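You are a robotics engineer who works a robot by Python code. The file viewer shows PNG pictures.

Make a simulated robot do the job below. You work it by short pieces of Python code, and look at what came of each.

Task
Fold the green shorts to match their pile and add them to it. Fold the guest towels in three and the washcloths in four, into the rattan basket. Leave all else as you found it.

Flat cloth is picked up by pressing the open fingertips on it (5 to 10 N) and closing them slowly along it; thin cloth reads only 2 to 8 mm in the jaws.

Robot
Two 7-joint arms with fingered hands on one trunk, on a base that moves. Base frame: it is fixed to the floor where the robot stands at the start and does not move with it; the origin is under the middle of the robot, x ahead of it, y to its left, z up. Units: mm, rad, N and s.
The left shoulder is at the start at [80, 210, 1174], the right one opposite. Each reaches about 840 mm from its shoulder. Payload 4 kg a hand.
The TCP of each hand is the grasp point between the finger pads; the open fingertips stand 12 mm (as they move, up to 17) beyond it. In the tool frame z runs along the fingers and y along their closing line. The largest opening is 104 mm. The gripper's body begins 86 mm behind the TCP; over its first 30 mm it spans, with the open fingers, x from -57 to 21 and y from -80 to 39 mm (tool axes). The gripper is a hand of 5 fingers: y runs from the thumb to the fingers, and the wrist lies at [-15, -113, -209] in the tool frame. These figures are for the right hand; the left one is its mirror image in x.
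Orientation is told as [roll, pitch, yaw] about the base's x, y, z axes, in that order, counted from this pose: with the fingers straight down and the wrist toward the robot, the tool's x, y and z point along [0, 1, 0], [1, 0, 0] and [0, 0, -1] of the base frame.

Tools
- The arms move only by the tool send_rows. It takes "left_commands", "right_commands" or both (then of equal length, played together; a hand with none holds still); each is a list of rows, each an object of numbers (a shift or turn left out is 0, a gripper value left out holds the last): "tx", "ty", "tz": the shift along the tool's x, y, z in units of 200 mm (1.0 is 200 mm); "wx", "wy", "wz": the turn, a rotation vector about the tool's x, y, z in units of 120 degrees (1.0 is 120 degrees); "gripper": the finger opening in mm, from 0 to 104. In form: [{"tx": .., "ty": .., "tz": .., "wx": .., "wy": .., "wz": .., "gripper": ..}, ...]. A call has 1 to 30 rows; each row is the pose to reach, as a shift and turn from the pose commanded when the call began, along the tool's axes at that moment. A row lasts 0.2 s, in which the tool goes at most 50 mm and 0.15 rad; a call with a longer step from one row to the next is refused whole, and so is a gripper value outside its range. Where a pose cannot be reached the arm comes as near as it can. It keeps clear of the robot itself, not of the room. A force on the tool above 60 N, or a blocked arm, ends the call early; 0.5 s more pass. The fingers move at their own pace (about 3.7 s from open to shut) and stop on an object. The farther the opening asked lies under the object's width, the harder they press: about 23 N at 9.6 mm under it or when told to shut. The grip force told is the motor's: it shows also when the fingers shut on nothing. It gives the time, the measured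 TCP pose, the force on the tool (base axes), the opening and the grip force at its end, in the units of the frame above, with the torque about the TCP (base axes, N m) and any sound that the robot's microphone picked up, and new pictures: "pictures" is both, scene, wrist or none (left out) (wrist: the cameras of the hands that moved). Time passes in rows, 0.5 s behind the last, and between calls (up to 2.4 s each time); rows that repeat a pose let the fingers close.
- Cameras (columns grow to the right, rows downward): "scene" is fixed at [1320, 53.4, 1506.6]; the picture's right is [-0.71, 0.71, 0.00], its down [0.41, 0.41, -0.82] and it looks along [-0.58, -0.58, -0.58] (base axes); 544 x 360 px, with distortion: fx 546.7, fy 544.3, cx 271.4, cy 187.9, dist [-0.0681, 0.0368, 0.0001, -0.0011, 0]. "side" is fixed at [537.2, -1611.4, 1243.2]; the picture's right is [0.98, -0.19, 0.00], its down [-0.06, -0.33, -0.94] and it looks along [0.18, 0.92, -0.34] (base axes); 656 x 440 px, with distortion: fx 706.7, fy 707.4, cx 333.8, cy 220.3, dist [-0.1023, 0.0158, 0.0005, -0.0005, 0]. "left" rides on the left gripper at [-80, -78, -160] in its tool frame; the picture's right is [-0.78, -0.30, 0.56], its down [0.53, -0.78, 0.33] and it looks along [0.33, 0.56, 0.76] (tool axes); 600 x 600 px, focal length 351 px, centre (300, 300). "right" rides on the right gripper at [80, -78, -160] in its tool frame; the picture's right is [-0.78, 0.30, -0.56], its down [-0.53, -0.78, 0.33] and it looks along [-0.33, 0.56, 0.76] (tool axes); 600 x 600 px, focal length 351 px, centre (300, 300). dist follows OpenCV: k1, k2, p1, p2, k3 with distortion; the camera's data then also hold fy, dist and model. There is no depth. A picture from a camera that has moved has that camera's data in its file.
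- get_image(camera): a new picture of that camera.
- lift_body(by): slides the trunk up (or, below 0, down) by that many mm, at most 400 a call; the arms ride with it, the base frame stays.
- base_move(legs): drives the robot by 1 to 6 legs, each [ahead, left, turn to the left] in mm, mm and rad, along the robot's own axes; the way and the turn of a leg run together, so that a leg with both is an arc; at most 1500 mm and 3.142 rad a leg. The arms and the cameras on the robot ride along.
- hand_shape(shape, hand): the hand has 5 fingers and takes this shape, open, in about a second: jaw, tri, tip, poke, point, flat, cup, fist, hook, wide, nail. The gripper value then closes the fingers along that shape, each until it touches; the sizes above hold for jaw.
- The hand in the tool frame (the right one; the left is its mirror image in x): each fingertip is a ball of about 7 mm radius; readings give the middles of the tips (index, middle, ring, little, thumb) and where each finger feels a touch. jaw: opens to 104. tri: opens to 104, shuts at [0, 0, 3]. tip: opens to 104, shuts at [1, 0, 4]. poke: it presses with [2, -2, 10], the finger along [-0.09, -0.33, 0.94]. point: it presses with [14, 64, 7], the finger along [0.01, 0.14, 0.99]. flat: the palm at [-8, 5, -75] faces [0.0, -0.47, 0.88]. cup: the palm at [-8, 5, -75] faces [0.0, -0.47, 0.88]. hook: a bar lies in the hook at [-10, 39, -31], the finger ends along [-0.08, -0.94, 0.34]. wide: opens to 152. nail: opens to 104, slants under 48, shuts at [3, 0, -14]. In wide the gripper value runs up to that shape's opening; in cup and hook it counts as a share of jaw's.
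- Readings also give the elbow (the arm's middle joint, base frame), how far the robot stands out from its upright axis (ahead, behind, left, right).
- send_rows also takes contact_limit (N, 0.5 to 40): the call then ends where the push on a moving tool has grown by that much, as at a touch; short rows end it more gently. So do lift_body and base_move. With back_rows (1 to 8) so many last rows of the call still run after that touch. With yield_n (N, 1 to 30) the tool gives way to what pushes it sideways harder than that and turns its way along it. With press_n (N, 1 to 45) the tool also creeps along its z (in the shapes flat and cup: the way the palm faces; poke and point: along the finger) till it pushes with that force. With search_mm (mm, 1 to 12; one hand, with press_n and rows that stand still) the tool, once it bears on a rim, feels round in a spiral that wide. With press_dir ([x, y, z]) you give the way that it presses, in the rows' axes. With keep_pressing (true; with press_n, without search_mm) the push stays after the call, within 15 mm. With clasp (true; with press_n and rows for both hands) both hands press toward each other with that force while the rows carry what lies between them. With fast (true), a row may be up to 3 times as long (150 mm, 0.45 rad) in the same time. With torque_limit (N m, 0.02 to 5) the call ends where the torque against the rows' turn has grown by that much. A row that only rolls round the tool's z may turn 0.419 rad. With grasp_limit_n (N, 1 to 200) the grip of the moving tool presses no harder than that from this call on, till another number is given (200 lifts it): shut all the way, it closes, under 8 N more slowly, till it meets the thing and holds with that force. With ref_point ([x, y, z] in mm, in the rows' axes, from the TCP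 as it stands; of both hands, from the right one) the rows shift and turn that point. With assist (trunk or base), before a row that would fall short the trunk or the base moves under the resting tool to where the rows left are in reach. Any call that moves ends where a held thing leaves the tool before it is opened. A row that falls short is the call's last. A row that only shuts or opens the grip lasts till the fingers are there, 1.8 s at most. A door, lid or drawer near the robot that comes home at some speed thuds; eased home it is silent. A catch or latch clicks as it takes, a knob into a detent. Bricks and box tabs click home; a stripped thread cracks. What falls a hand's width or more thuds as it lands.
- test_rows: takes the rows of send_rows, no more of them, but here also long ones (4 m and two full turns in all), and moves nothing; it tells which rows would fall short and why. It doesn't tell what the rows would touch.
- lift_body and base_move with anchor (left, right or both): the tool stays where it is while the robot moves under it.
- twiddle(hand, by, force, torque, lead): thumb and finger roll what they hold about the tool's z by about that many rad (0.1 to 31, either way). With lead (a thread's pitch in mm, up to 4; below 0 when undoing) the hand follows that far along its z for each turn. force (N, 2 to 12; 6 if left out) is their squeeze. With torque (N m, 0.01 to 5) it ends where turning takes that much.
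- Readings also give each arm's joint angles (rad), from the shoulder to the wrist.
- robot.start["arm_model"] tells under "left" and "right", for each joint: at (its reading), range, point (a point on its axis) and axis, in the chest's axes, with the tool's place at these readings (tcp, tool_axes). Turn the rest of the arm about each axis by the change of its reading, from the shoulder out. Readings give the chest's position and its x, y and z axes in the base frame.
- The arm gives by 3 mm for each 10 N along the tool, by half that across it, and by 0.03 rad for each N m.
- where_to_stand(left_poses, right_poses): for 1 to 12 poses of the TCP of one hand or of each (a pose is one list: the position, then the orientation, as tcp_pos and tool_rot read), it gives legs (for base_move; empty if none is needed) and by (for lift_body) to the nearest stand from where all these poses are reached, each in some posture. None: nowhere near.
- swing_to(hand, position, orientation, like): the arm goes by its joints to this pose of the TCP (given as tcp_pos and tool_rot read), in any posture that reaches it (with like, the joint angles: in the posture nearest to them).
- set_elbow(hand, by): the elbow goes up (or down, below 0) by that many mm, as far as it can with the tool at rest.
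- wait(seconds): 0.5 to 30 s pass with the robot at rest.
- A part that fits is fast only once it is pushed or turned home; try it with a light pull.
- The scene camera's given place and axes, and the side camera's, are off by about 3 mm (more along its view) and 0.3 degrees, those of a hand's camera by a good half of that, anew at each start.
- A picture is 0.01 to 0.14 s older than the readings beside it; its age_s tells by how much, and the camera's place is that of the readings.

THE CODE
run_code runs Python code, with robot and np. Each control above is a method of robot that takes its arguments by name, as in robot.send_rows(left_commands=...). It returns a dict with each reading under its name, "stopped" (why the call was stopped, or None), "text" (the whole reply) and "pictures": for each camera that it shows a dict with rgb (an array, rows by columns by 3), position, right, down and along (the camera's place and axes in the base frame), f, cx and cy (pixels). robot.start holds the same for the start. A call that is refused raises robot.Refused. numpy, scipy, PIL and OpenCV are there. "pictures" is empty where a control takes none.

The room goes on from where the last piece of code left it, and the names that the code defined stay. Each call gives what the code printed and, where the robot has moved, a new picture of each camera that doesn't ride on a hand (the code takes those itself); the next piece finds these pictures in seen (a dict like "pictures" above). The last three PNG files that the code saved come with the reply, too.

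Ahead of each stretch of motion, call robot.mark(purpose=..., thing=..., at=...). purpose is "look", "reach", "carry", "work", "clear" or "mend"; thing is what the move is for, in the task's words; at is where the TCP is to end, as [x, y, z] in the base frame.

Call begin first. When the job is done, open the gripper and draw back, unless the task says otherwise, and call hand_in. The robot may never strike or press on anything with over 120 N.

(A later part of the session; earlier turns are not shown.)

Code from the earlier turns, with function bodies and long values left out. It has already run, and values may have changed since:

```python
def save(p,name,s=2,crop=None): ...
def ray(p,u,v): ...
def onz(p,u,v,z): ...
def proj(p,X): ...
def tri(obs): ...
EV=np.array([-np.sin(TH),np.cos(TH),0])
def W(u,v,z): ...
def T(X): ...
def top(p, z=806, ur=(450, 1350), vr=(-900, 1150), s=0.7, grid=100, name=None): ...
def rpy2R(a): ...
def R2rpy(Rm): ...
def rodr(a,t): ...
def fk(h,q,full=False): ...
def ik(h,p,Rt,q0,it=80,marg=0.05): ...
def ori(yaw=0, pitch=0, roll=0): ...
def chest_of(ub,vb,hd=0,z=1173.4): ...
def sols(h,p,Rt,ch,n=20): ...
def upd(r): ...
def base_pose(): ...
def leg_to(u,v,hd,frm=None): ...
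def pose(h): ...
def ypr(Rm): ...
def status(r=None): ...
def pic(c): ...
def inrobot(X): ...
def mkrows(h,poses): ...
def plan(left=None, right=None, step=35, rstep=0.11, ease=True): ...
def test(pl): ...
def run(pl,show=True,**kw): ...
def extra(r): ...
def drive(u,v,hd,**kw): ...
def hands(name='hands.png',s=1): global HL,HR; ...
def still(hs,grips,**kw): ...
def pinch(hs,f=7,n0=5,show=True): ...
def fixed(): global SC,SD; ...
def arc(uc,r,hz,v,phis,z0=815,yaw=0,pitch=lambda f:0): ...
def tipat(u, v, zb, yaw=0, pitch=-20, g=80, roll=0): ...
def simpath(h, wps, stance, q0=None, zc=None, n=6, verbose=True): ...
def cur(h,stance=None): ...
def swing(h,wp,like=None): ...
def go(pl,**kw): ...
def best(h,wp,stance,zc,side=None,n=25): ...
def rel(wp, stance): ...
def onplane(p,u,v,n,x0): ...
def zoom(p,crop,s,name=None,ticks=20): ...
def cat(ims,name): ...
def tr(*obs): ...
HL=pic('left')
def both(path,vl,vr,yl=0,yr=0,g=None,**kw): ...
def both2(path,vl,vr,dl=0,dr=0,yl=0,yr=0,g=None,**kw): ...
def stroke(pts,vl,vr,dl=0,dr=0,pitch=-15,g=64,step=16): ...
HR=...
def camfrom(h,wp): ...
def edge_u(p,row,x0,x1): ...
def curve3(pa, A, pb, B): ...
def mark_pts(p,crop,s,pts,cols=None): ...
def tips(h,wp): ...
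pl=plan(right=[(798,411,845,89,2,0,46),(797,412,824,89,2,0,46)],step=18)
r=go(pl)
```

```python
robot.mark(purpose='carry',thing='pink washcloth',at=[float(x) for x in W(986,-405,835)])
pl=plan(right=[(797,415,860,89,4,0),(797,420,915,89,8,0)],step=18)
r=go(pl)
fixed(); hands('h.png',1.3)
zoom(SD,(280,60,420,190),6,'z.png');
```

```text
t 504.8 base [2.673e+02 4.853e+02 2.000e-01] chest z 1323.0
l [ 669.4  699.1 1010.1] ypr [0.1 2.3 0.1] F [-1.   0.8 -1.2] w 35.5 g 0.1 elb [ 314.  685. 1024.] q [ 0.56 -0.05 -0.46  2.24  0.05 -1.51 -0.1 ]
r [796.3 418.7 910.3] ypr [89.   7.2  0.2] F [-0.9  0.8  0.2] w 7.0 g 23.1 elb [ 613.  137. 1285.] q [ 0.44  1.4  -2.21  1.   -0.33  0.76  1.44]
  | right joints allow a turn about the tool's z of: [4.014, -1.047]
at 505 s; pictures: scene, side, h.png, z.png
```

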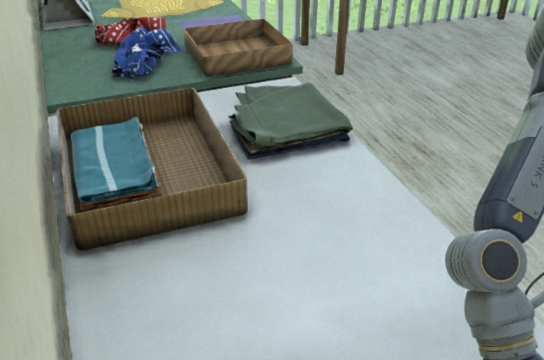

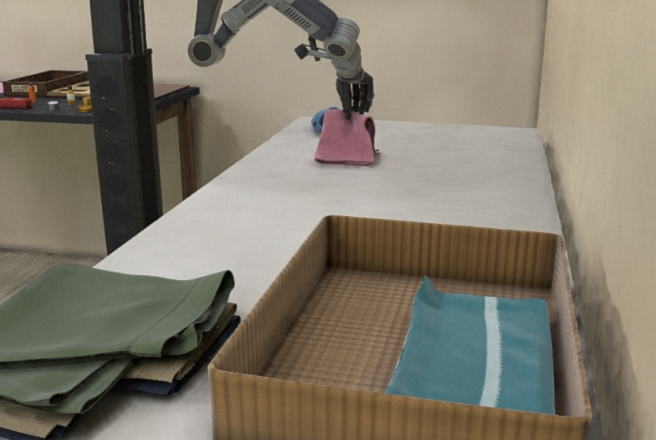

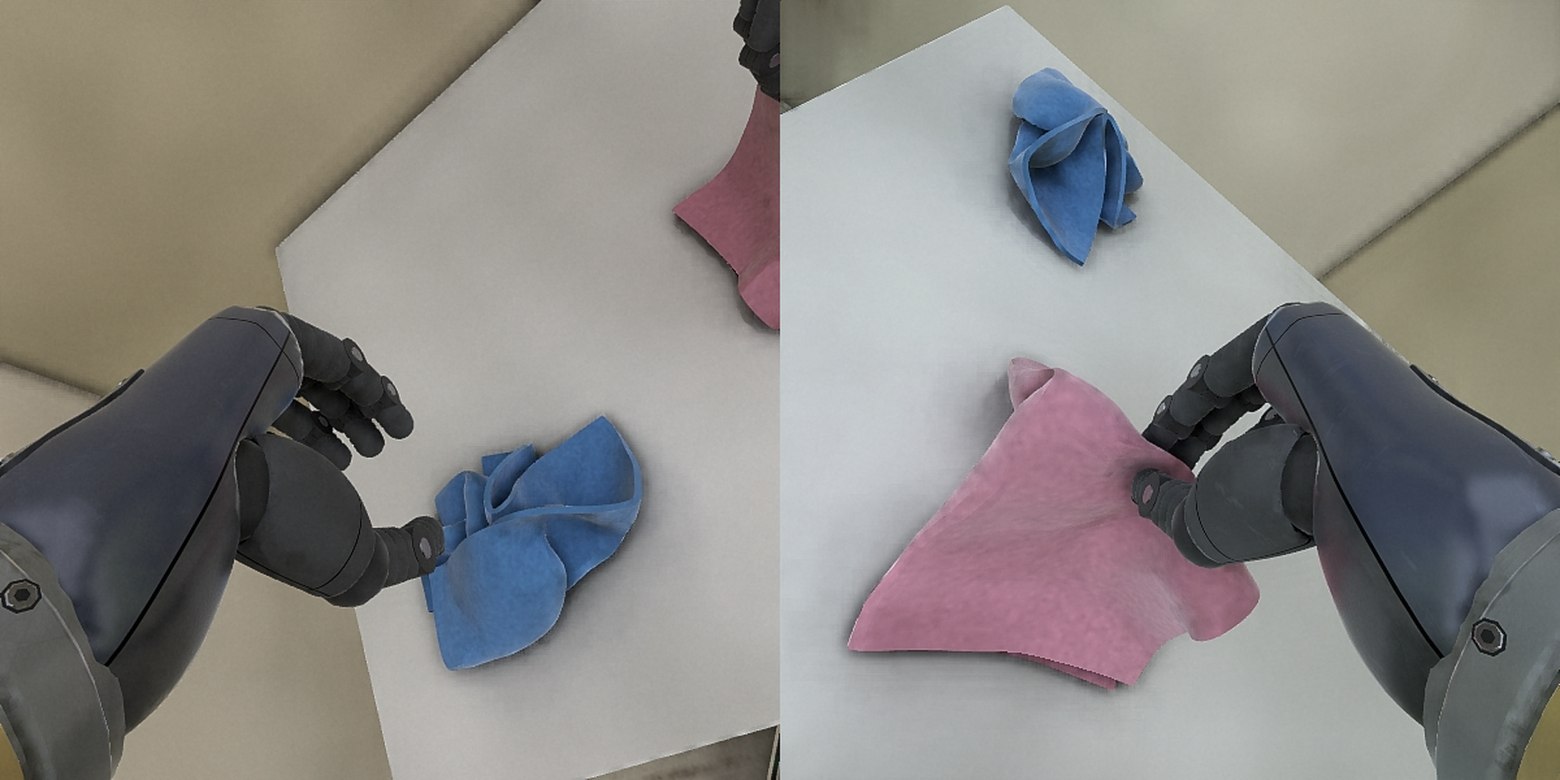

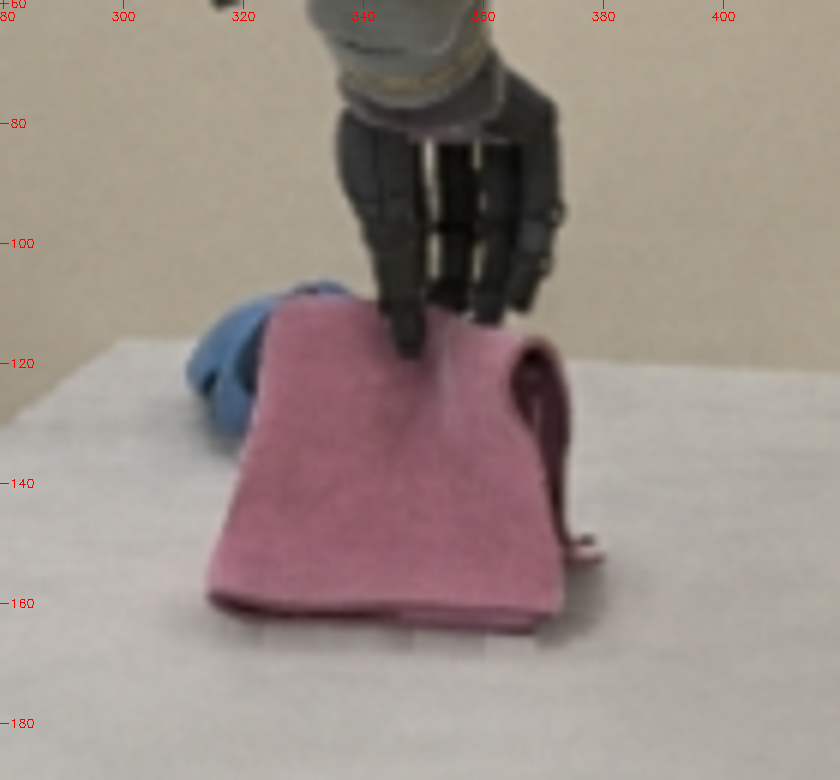

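```python
pl=plan(right=[(797,432,985,89,14,0),(797,450,1070,90,20,0)],step=24)
r=go(pl)
fixed(); hands('h.png',1.3)
zoom(SD,(280,0,420,150),6,'z.png');
```

```text
t 507.8 base [2.673e+02 4.853e+02 2.000e-01] chest z 1323.0
l [ 669.4  699.1 1010.1] ypr [0.1 2.3 0.1] F [-1.1  0.8 -1.2] w 35.5 g 0.1 elb [ 314.  685. 1024.] q [ 0.56 -0.05 -0.46  2.24  0.05 -1.51 -0.1 ]
r [ 796.1  449.2 1069.7] ypr [90.1 20.1  0.1] F [-0.   0.5 -0.4] w 6.6 g 23.3 elb [ 592.   99. 1347.] q [ 0.57  1.62 -2.01  1.22 -0.22  0.87  1.52]
  | right joints allow a turn about the tool's z of: [0.698, -3.665]
at 508 s; pictures: scene, side, h.png, z.png
```

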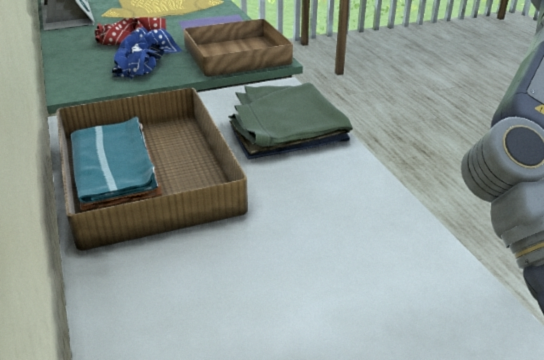

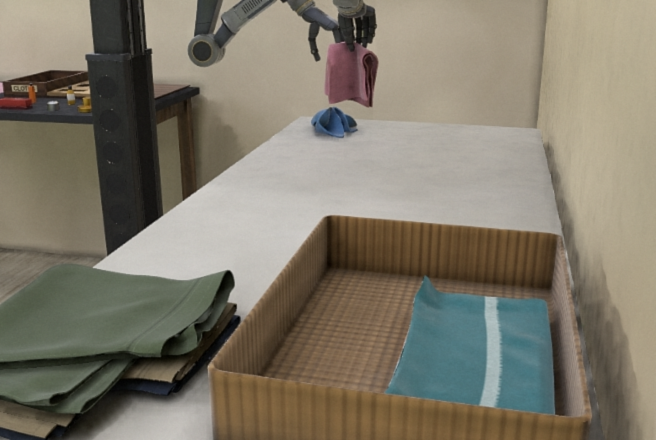

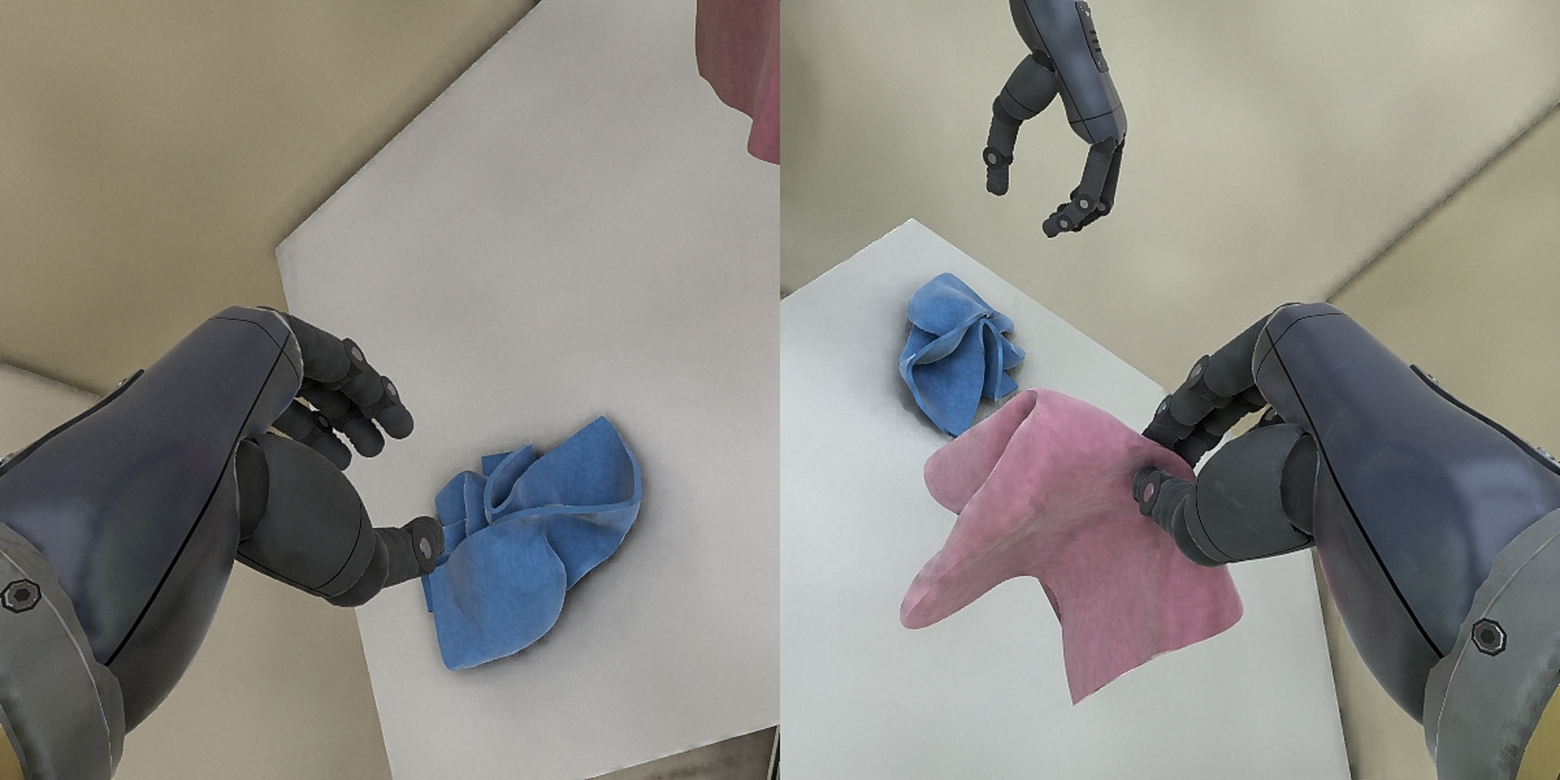

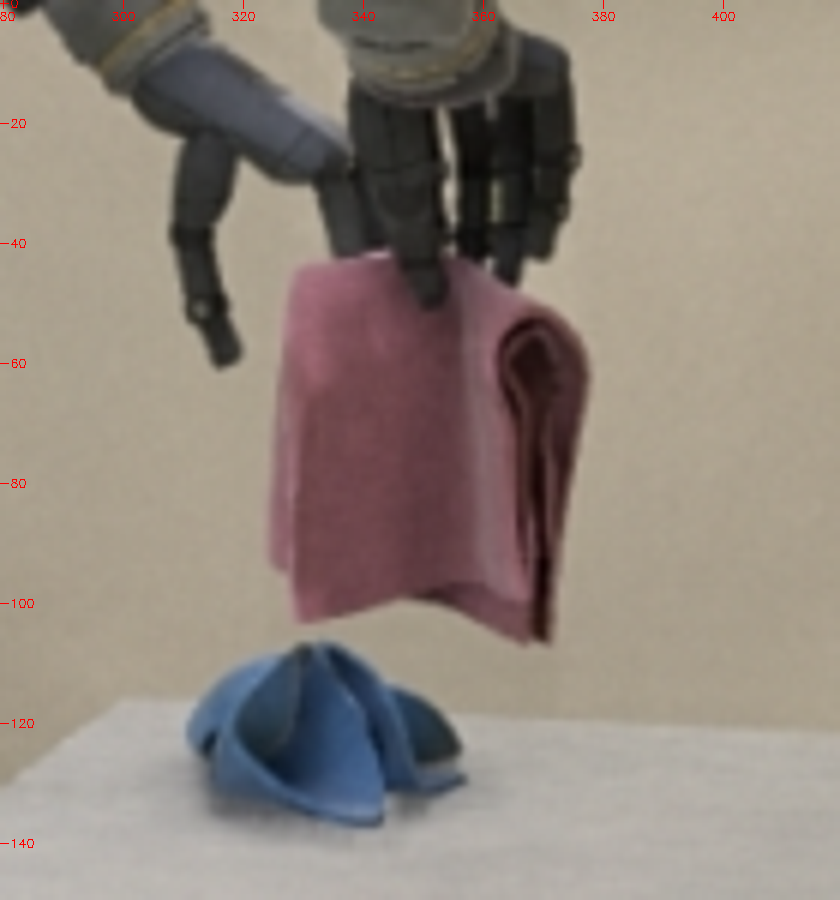

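```python
UL2,UR2=HL,HR
drive(455,-262,0)
fixed(); hands('h.png',1.3)
cat([zoom(SC,(120,20,300,240),3.6),zoom(SD,(280,40,480,330),2.8)],'z.png')
```

```text
t 512.8 base [ 4.546e+02 -2.456e+02  2.000e-01] chest z 1323.0
l [ 860.   -34.2 1009.9] ypr [-0.2  2.4  0. ] F [-1.   0.5 -1.3] w 35.5 g 0.0 elb [ 505.  -48. 1024.] q [ 0.56 -0.05 -0.46  2.24  0.04 -1.51 -0.1 ]
r [ 985.5 -284.6 1069.3] ypr [89.8 20.1  0. ] F [-0.4  1.3  0.6] w 6.6 g 22.5 elb [ 780. -634. 1347.] q [ 0.57  1.62 -2.01  1.22 -0.22  0.87  1.52]
at 513 s; pictures: scene, side, h.png, z.png
```

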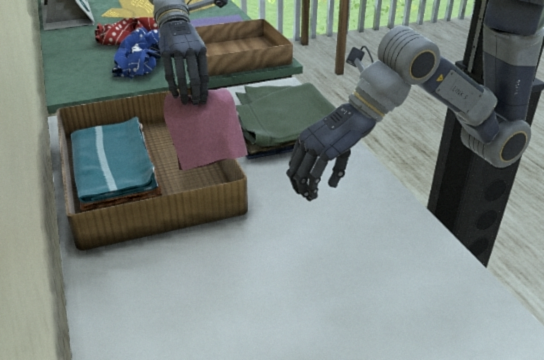

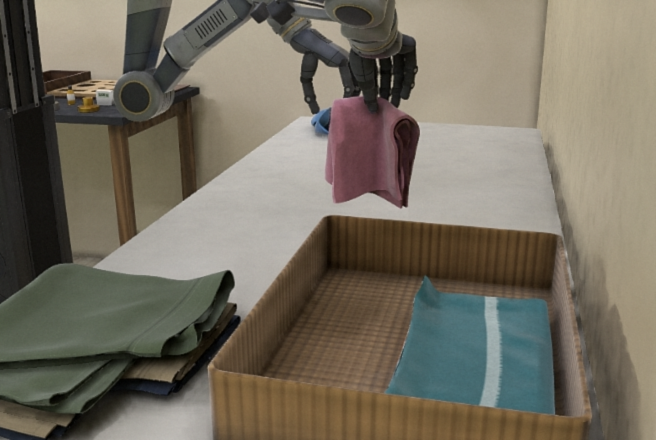

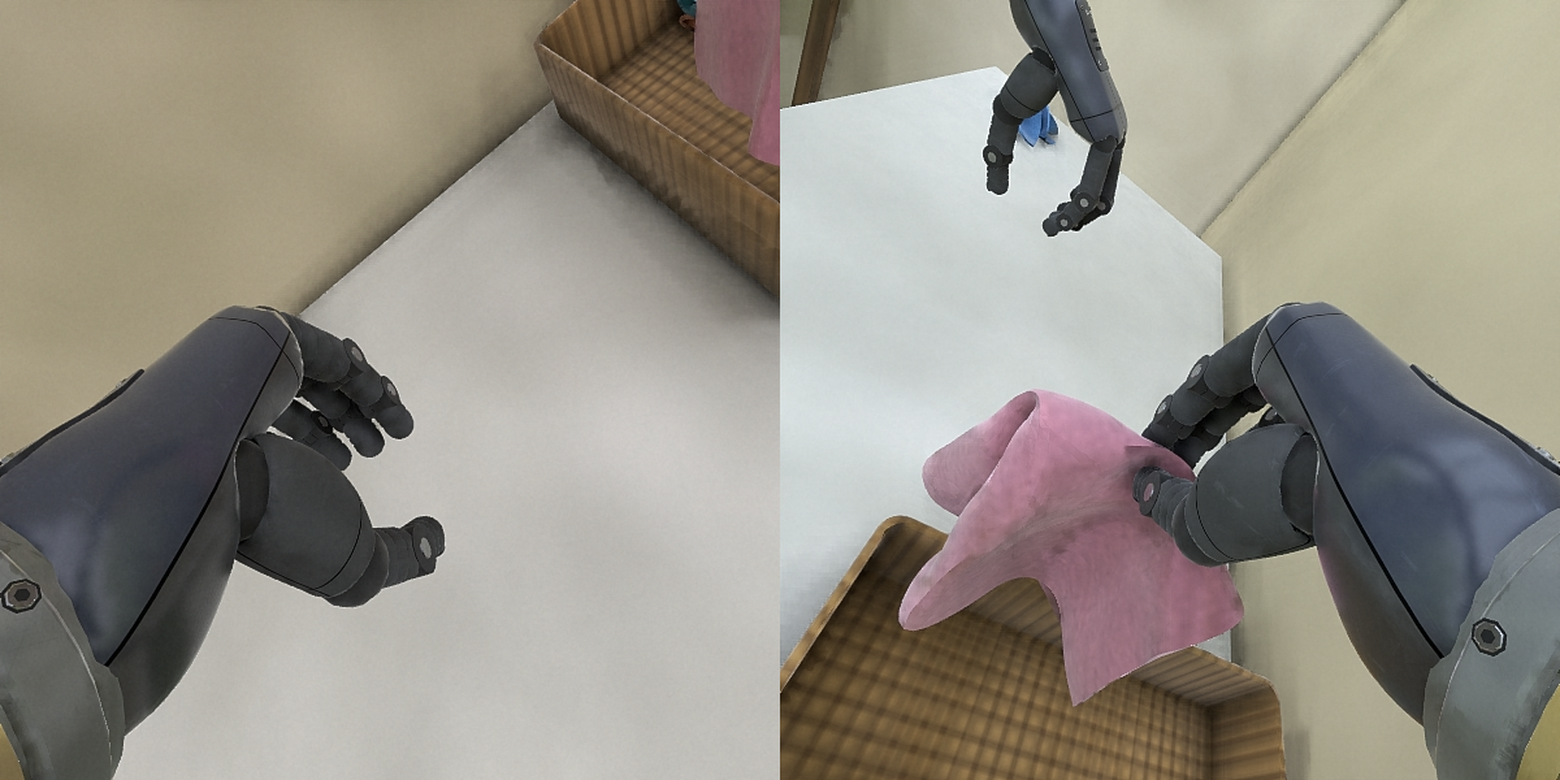

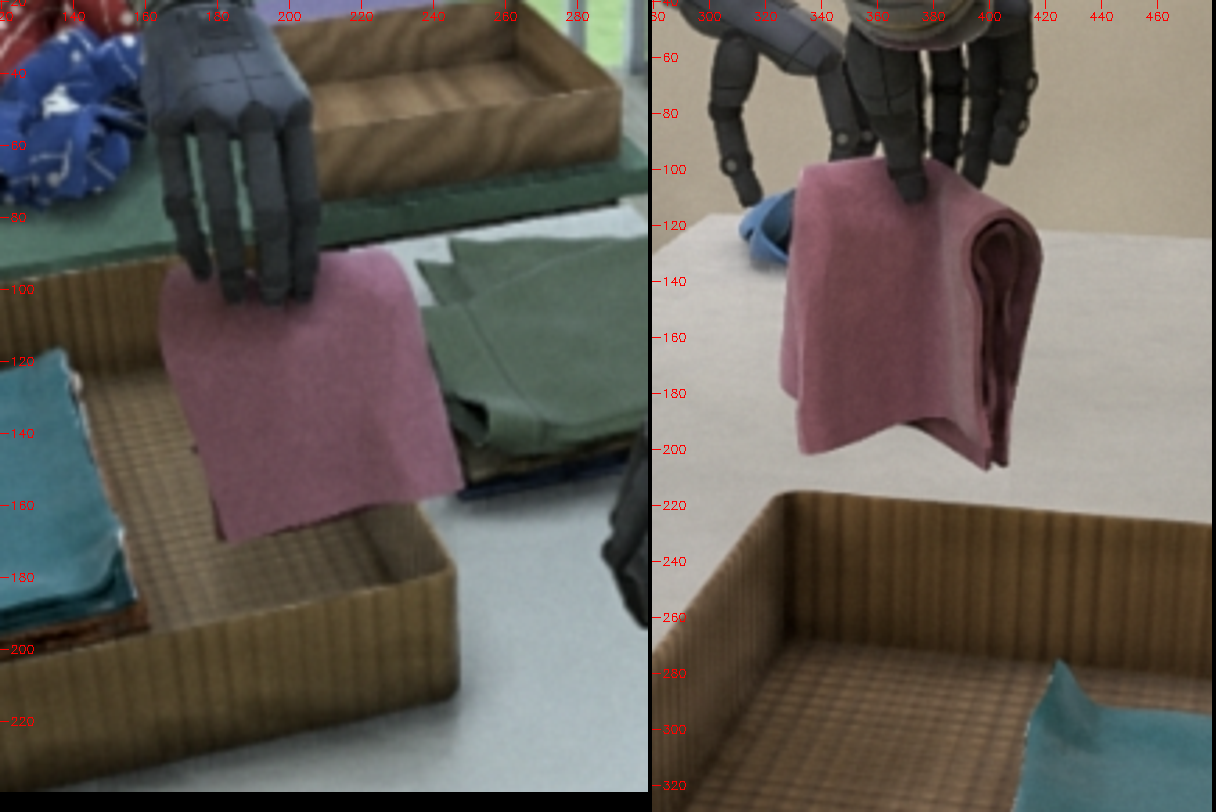

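```python
print('left flap far',tr((SC,183,170),(SD,400,207)),tr((SC,183,170),(SD,405,206)))
print('left flap near',tr((SC,248,156),(SD,326,178)),tr((SC,248,156),(HR,110,365)))
print('right flap near',tr((HR,96,482),(SD,335,201)))
print('right flap far',tr((HR,226,542),(SD,397,188)),tr((HR,226,542),(SD,400,207)),tr((HR,226,542),(SD,405,206)))
print('valley',tr((HR,195,443),(SD,368,191)))
print('ridge far',tr((HR,352,475),(SD,405,117)),'ridge near',tr((HR,195,302),(SD,334,100),(SC,226,90)))
cat([zoom(HR,(70,280,380,560),2.8),zoom(SD,(315,85,430,220),5.8)],'z.png')
for p in (30,40,50):
    print(p,end=' '); test(plan(right=[(985,-330,950,90,p,0)]))
```

```text
left flap far ([1029.0, -288.0, 923.0], [1.8, 1.8]) ([1033.0, -284.0, 924.0], [1.3, 1.3])
left flap near ([909.0, -253.0, 948.0], [0.4, 0.4]) ([908.0, -255.0, 947.0], [0.2, 0.2])
right flap near ([940.0, -324.0, 937.0], [0.7, 0.7])
right flap far ([1026.0, -338.0, 964.0], [4.3, 4.3]) ([1034.0, -332.0, 938.0], [0.5, 0.5]) ([1038.0, -330.0, 938.0], [2.8, 2.8])
valley ([984.0, -283.0, 945.0], [4.7, 4.7])
ridge far ([1036.0, -324.0, 1061.0], [0.2, 0.2]) ridge near ([930.0, -290.0, 1074.0], [7.3, 2.0, 5.9])
30 6 rows: every row is in reach
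right fingertips at the last pose, as now bent (base frame): [[758.0, -699.0, 953.0], [772.0, -706.0, 953.0], [784.0, -719.0, 953.0], [794.0, -731.0, 965.0], [754.0, -718.0, 947.0]]
40 6 rows: every row is in reach
right fingertips at the last pose, as now bent (base frame): [[758.0, -699.0, 956.0], [771.0, -706.0, 955.0], [784.0, -720.0, 954.0], [793.0, -734.0, 964.0], [754.0, -717.0, 946.0]]
50 7 rows: every row is in reach
right fingertips at the last pose, as now bent (base frame): [[758.0, -701.0, 958.0], [771.0, -707.0, 958.0], [783.0, -721.0, 956.0], [792.0, -736.0, 964.0], [754.0, -717.0, 946.0]]
at 514 s; pictures: scene, side, z.png
```

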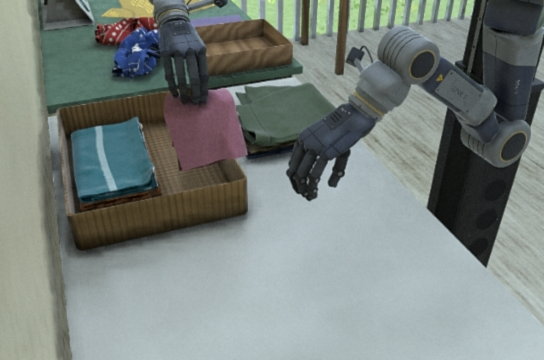

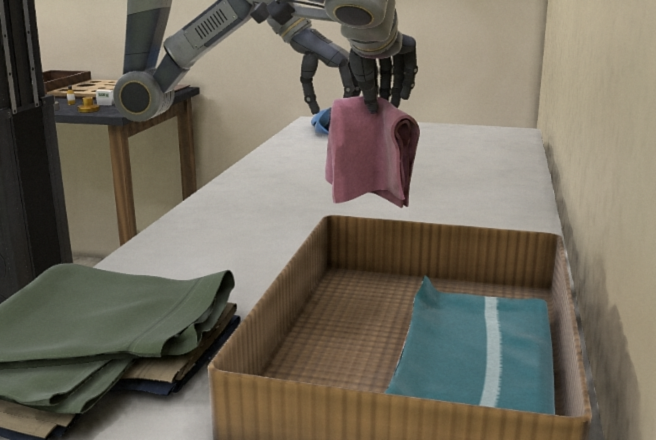

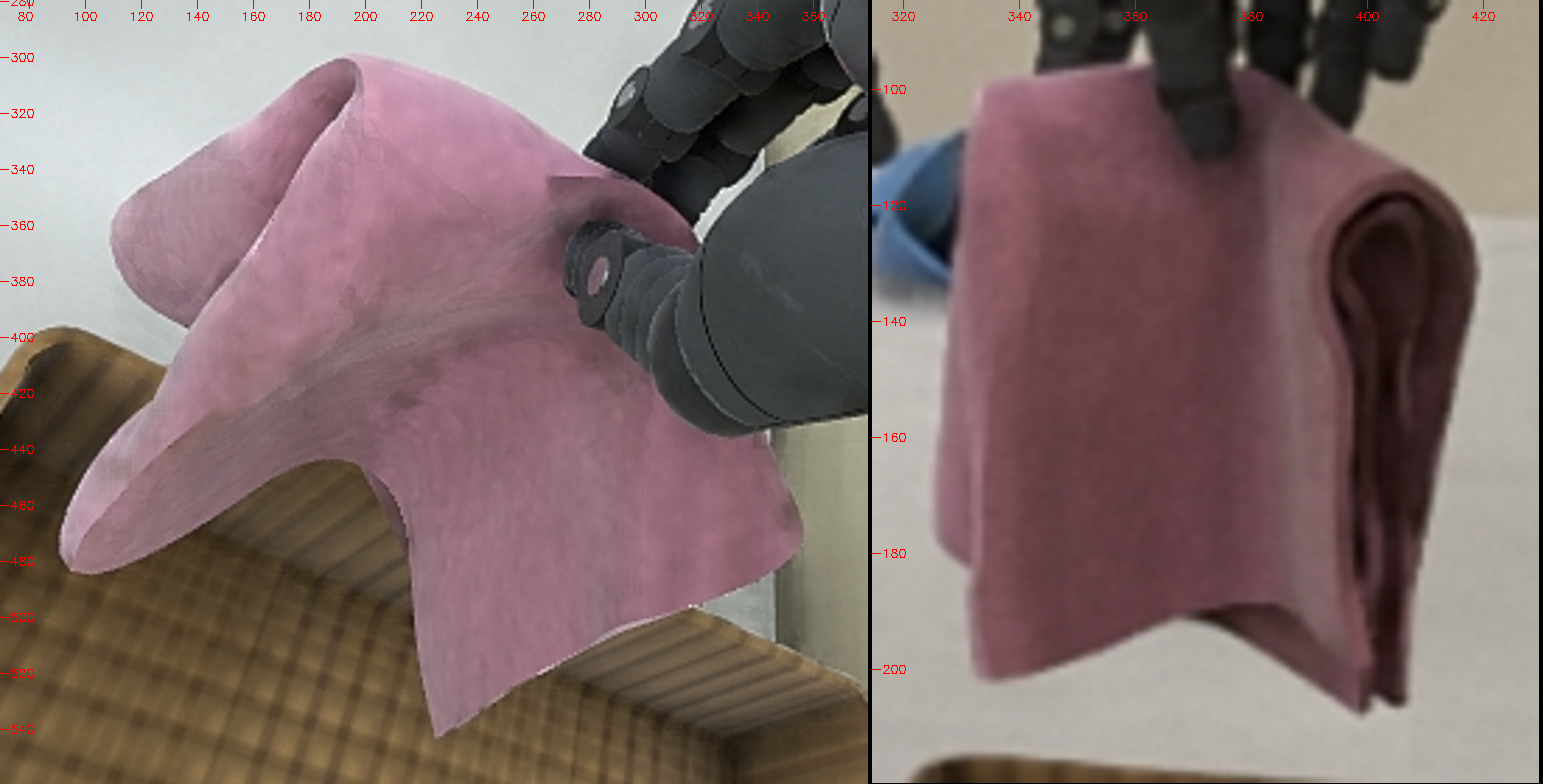

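```python
pl=plan(right=[(991,-312,1030,93,32,0),(993,-328,962,95,45,0)],step=18,rstep=0.09)
r=go(pl)
fixed(); hands('h.png',1.3)
cat([zoom(SC,(120,60,300,240),4),zoom(SD,(280,120,480,360),3)],'z.png')
```

```text
t 517.4 base [ 4.546e+02 -2.458e+02  2.000e-01] chest z 1323.0
l [ 860.5  -35.9 1010. ] ypr [-0.2  2.3  0.1] F [-0.3  0.6 -1.2] w 35.5 g 0.2 elb [ 505.  -48. 1024.] q [ 0.56 -0.05 -0.46  2.24  0.05 -1.51 -0.1 ]
r [ 993.9 -329.8  962.6] ypr [94.6 45.1  0.2] F [0.5 2.5 1.7] w 6.6 g 22.6 elb [ 772. -591. 1189.] q [ 0.45  1.09 -1.84  0.44 -0.11  1.52  1.02]
  | right joints allow a turn about the tool's z of: [2.269, -0.175]
at 518 s; pictures: scene, side, h.png, z.png
```

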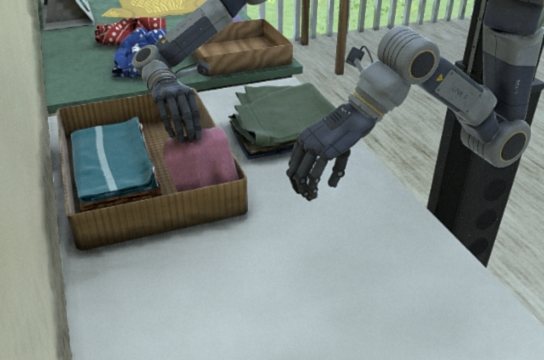

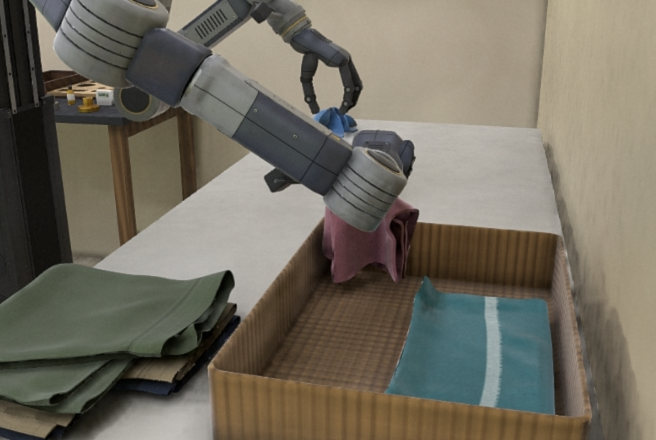

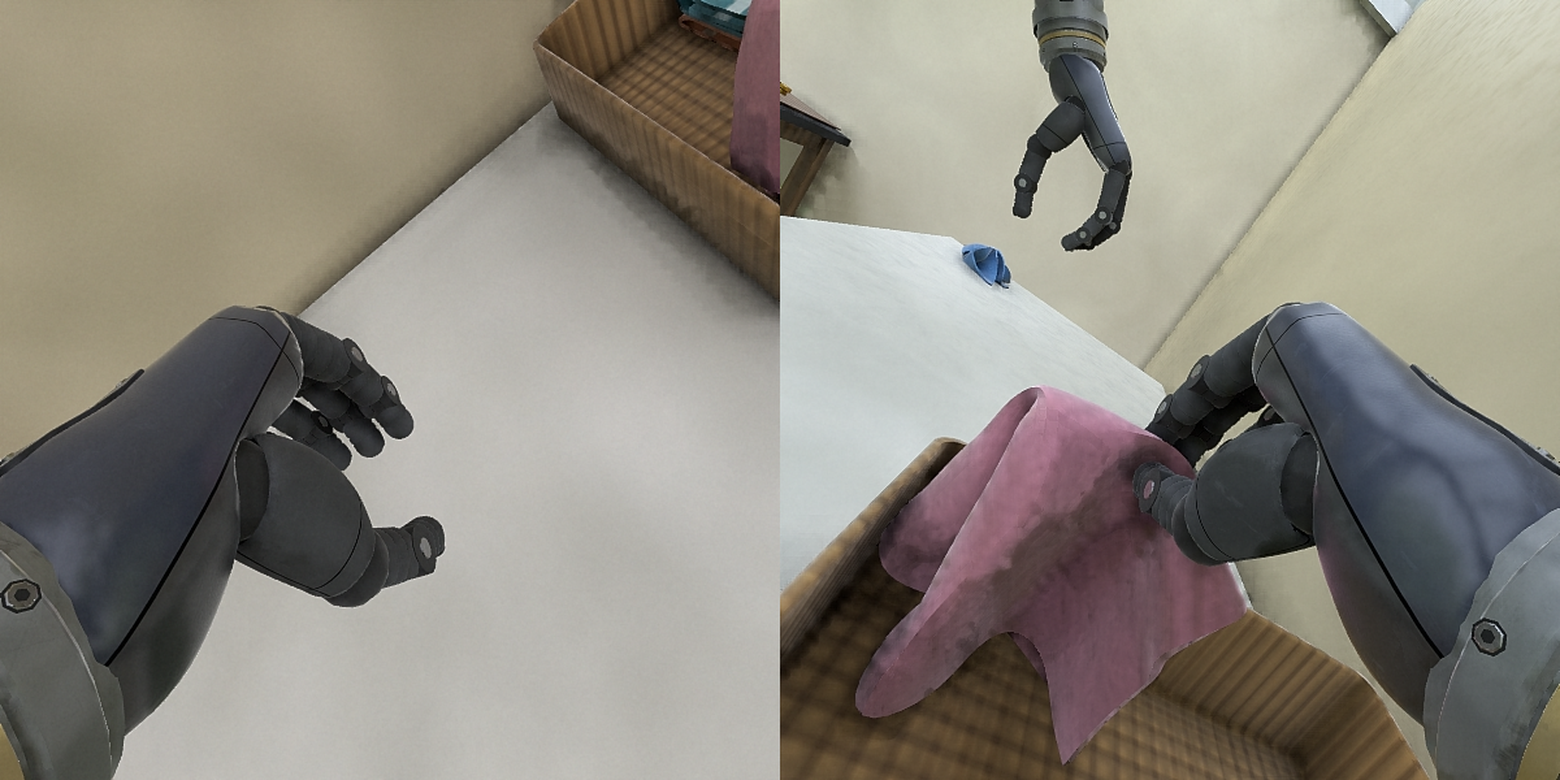

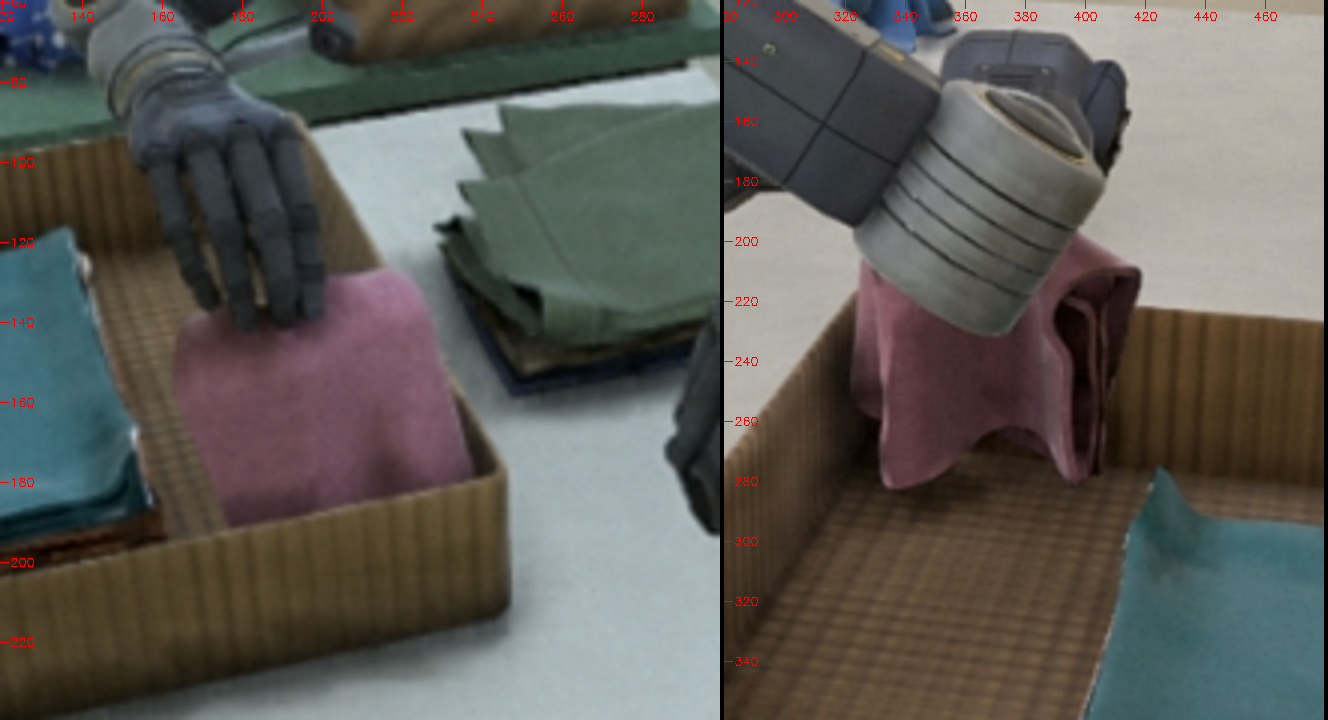

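```python
r=upd(robot.lift_body(by=-60,anchor='right')); status(r)
pl=plan(right=[(993,-350,943,95,45,0),(992,-385,916,94,43,0),(990,-414,882,93,36,0)],step=13,rstep=0.08)
r=go(pl)
fixed(); hands('h.png',1.3)
cat([zoom(SC,(120,60,300,240),4),zoom(SD,(280,160,480,400),3)],'z.png')
```

```text
t 519.3 base [ 4.546e+02 -2.458e+02  2.000e-01] chest z 1263.0
l [860.5 -36.  951.1] ypr [-0.2  2.4  0.1] F [-0.5  1.1 -0.4] w 35.5 g 0.1 elb [505. -47. 964.] q [ 0.59 -0.05 -0.49  2.24  0.04 -1.51 -0.1 ]
r [ 993.8 -329.4  963.6] ypr [94.6 45.1  0.2] F [1.4 2.6 0.4] w 6.6 g 23.3 elb [ 765. -628. 1165.] q [ 0.58  1.22 -1.87  0.72 -0.09  1.41  1.13]
t 521.9 base [ 4.546e+02 -2.458e+02  2.000e-01] chest z 1263.0
l [860.5 -36.  950.6] ypr [-0.2  2.3  0.1] F [-0.6  1.  -0.3] w 35.5 g 0.1 elb [505. -47. 964.] q [ 0.59 -0.05 -0.49  2.24  0.05 -1.51 -0.1 ]
r [ 989.9 -414.6  880.8] ypr [93.1 36.  -0.1] F [1.1 1.3 2.3] w 6.6 g 23.0 elb [ 758. -623. 1143.] q [ 0.58  1.13 -1.93  0.44 -0.2   1.54  1.  ]
  | right joints allow a turn about the tool's z of: [2.094, -0.175]
at 522 s; pictures: scene, side, h.png, z.png
```

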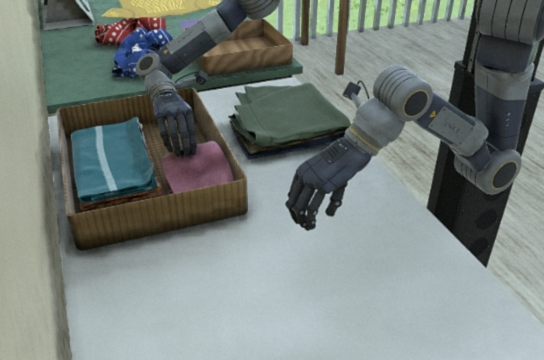

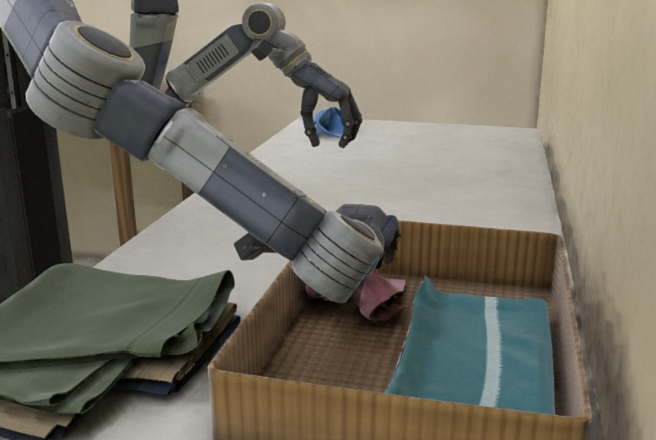

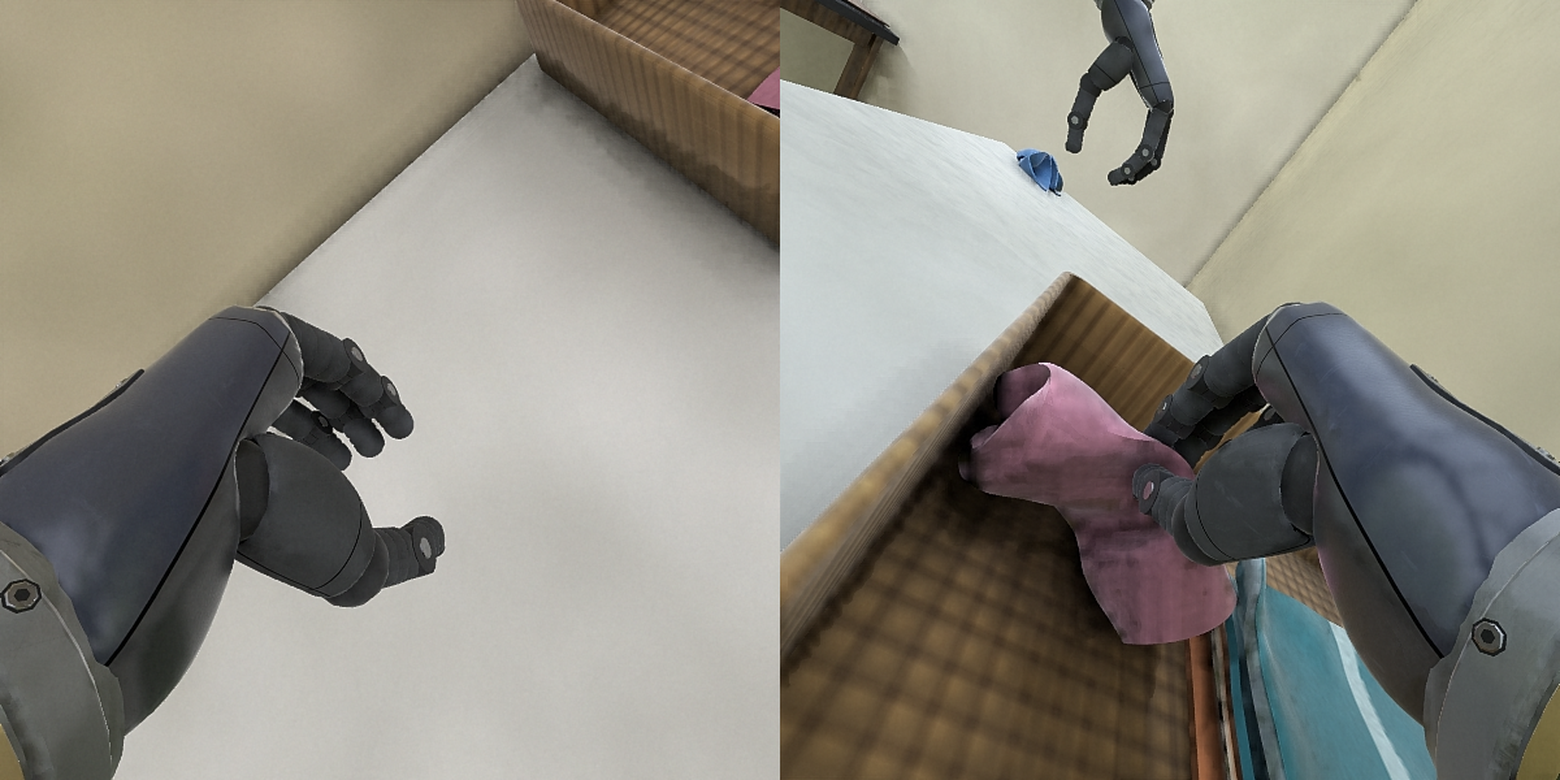

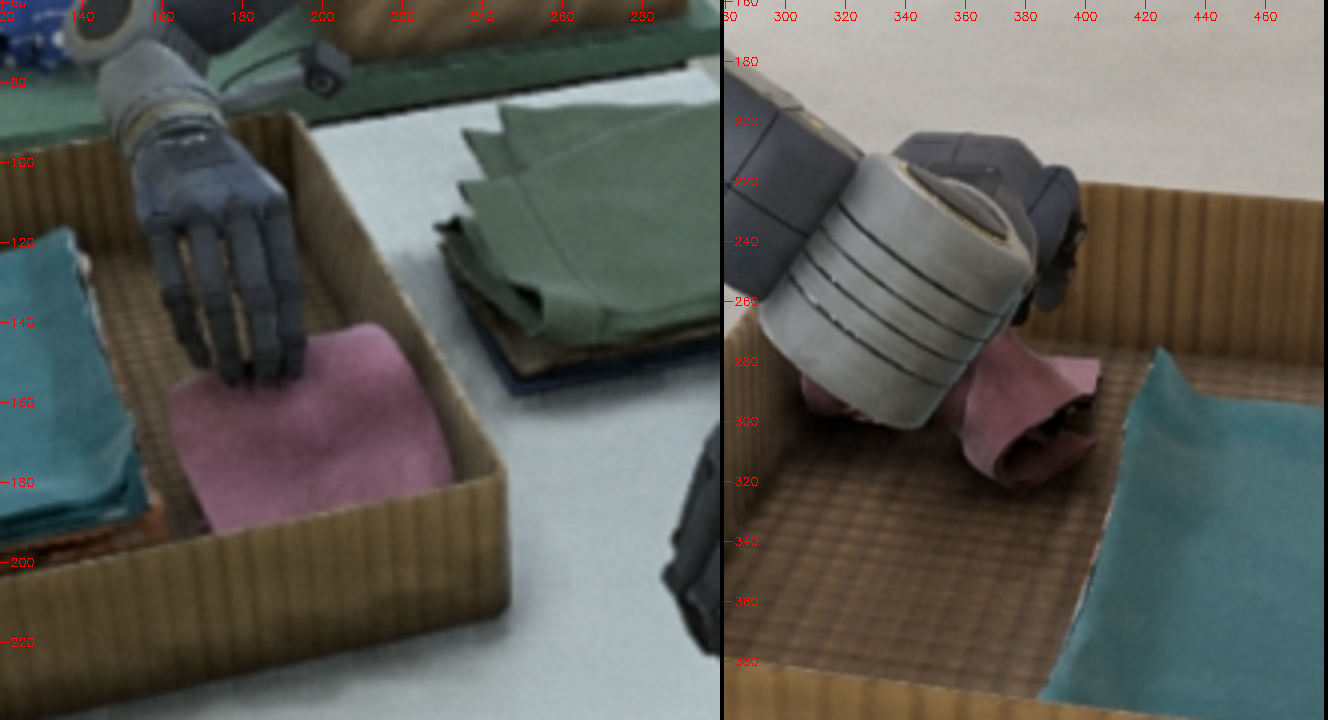

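```python
pl=plan(right=[(990,-432,853,92,28,0),(990,-441,833,92,20,0)],step=12,rstep=0.08)
r=go(pl)
fixed(); hands('h.png',1.3)
cat([zoom(SC,(120,80,280,240),4.5),zoom(SD,(280,200,460,400),3.6)],'z.png')
```

```text
t 523.7 base [ 4.546e+02 -2.458e+02  2.000e-01] chest z 1263.1
l [860.4 -35.9 950.5] ypr [-0.2  2.3  0.1] F [-0.3  1.1 -0.1] w 35.5 g 0.1 elb [505. -47. 964.] q [ 0.59 -0.05 -0.49  2.24  0.04 -1.51 -0.1 ]
r [ 990.9 -440.4  834. ] ypr [92.2 19.9  0. ] F [-1.8  1.1  2.2] w 5.1 g 23.1 elb [ 760. -631. 1159.] q [ 0.6   1.18 -2.04  0.55 -0.33  1.32  1.05]
  | right joints allow a turn about the tool's z of: [4.363, -0.349]
at 524 s; pictures: scene, side, h.png, z.png
```

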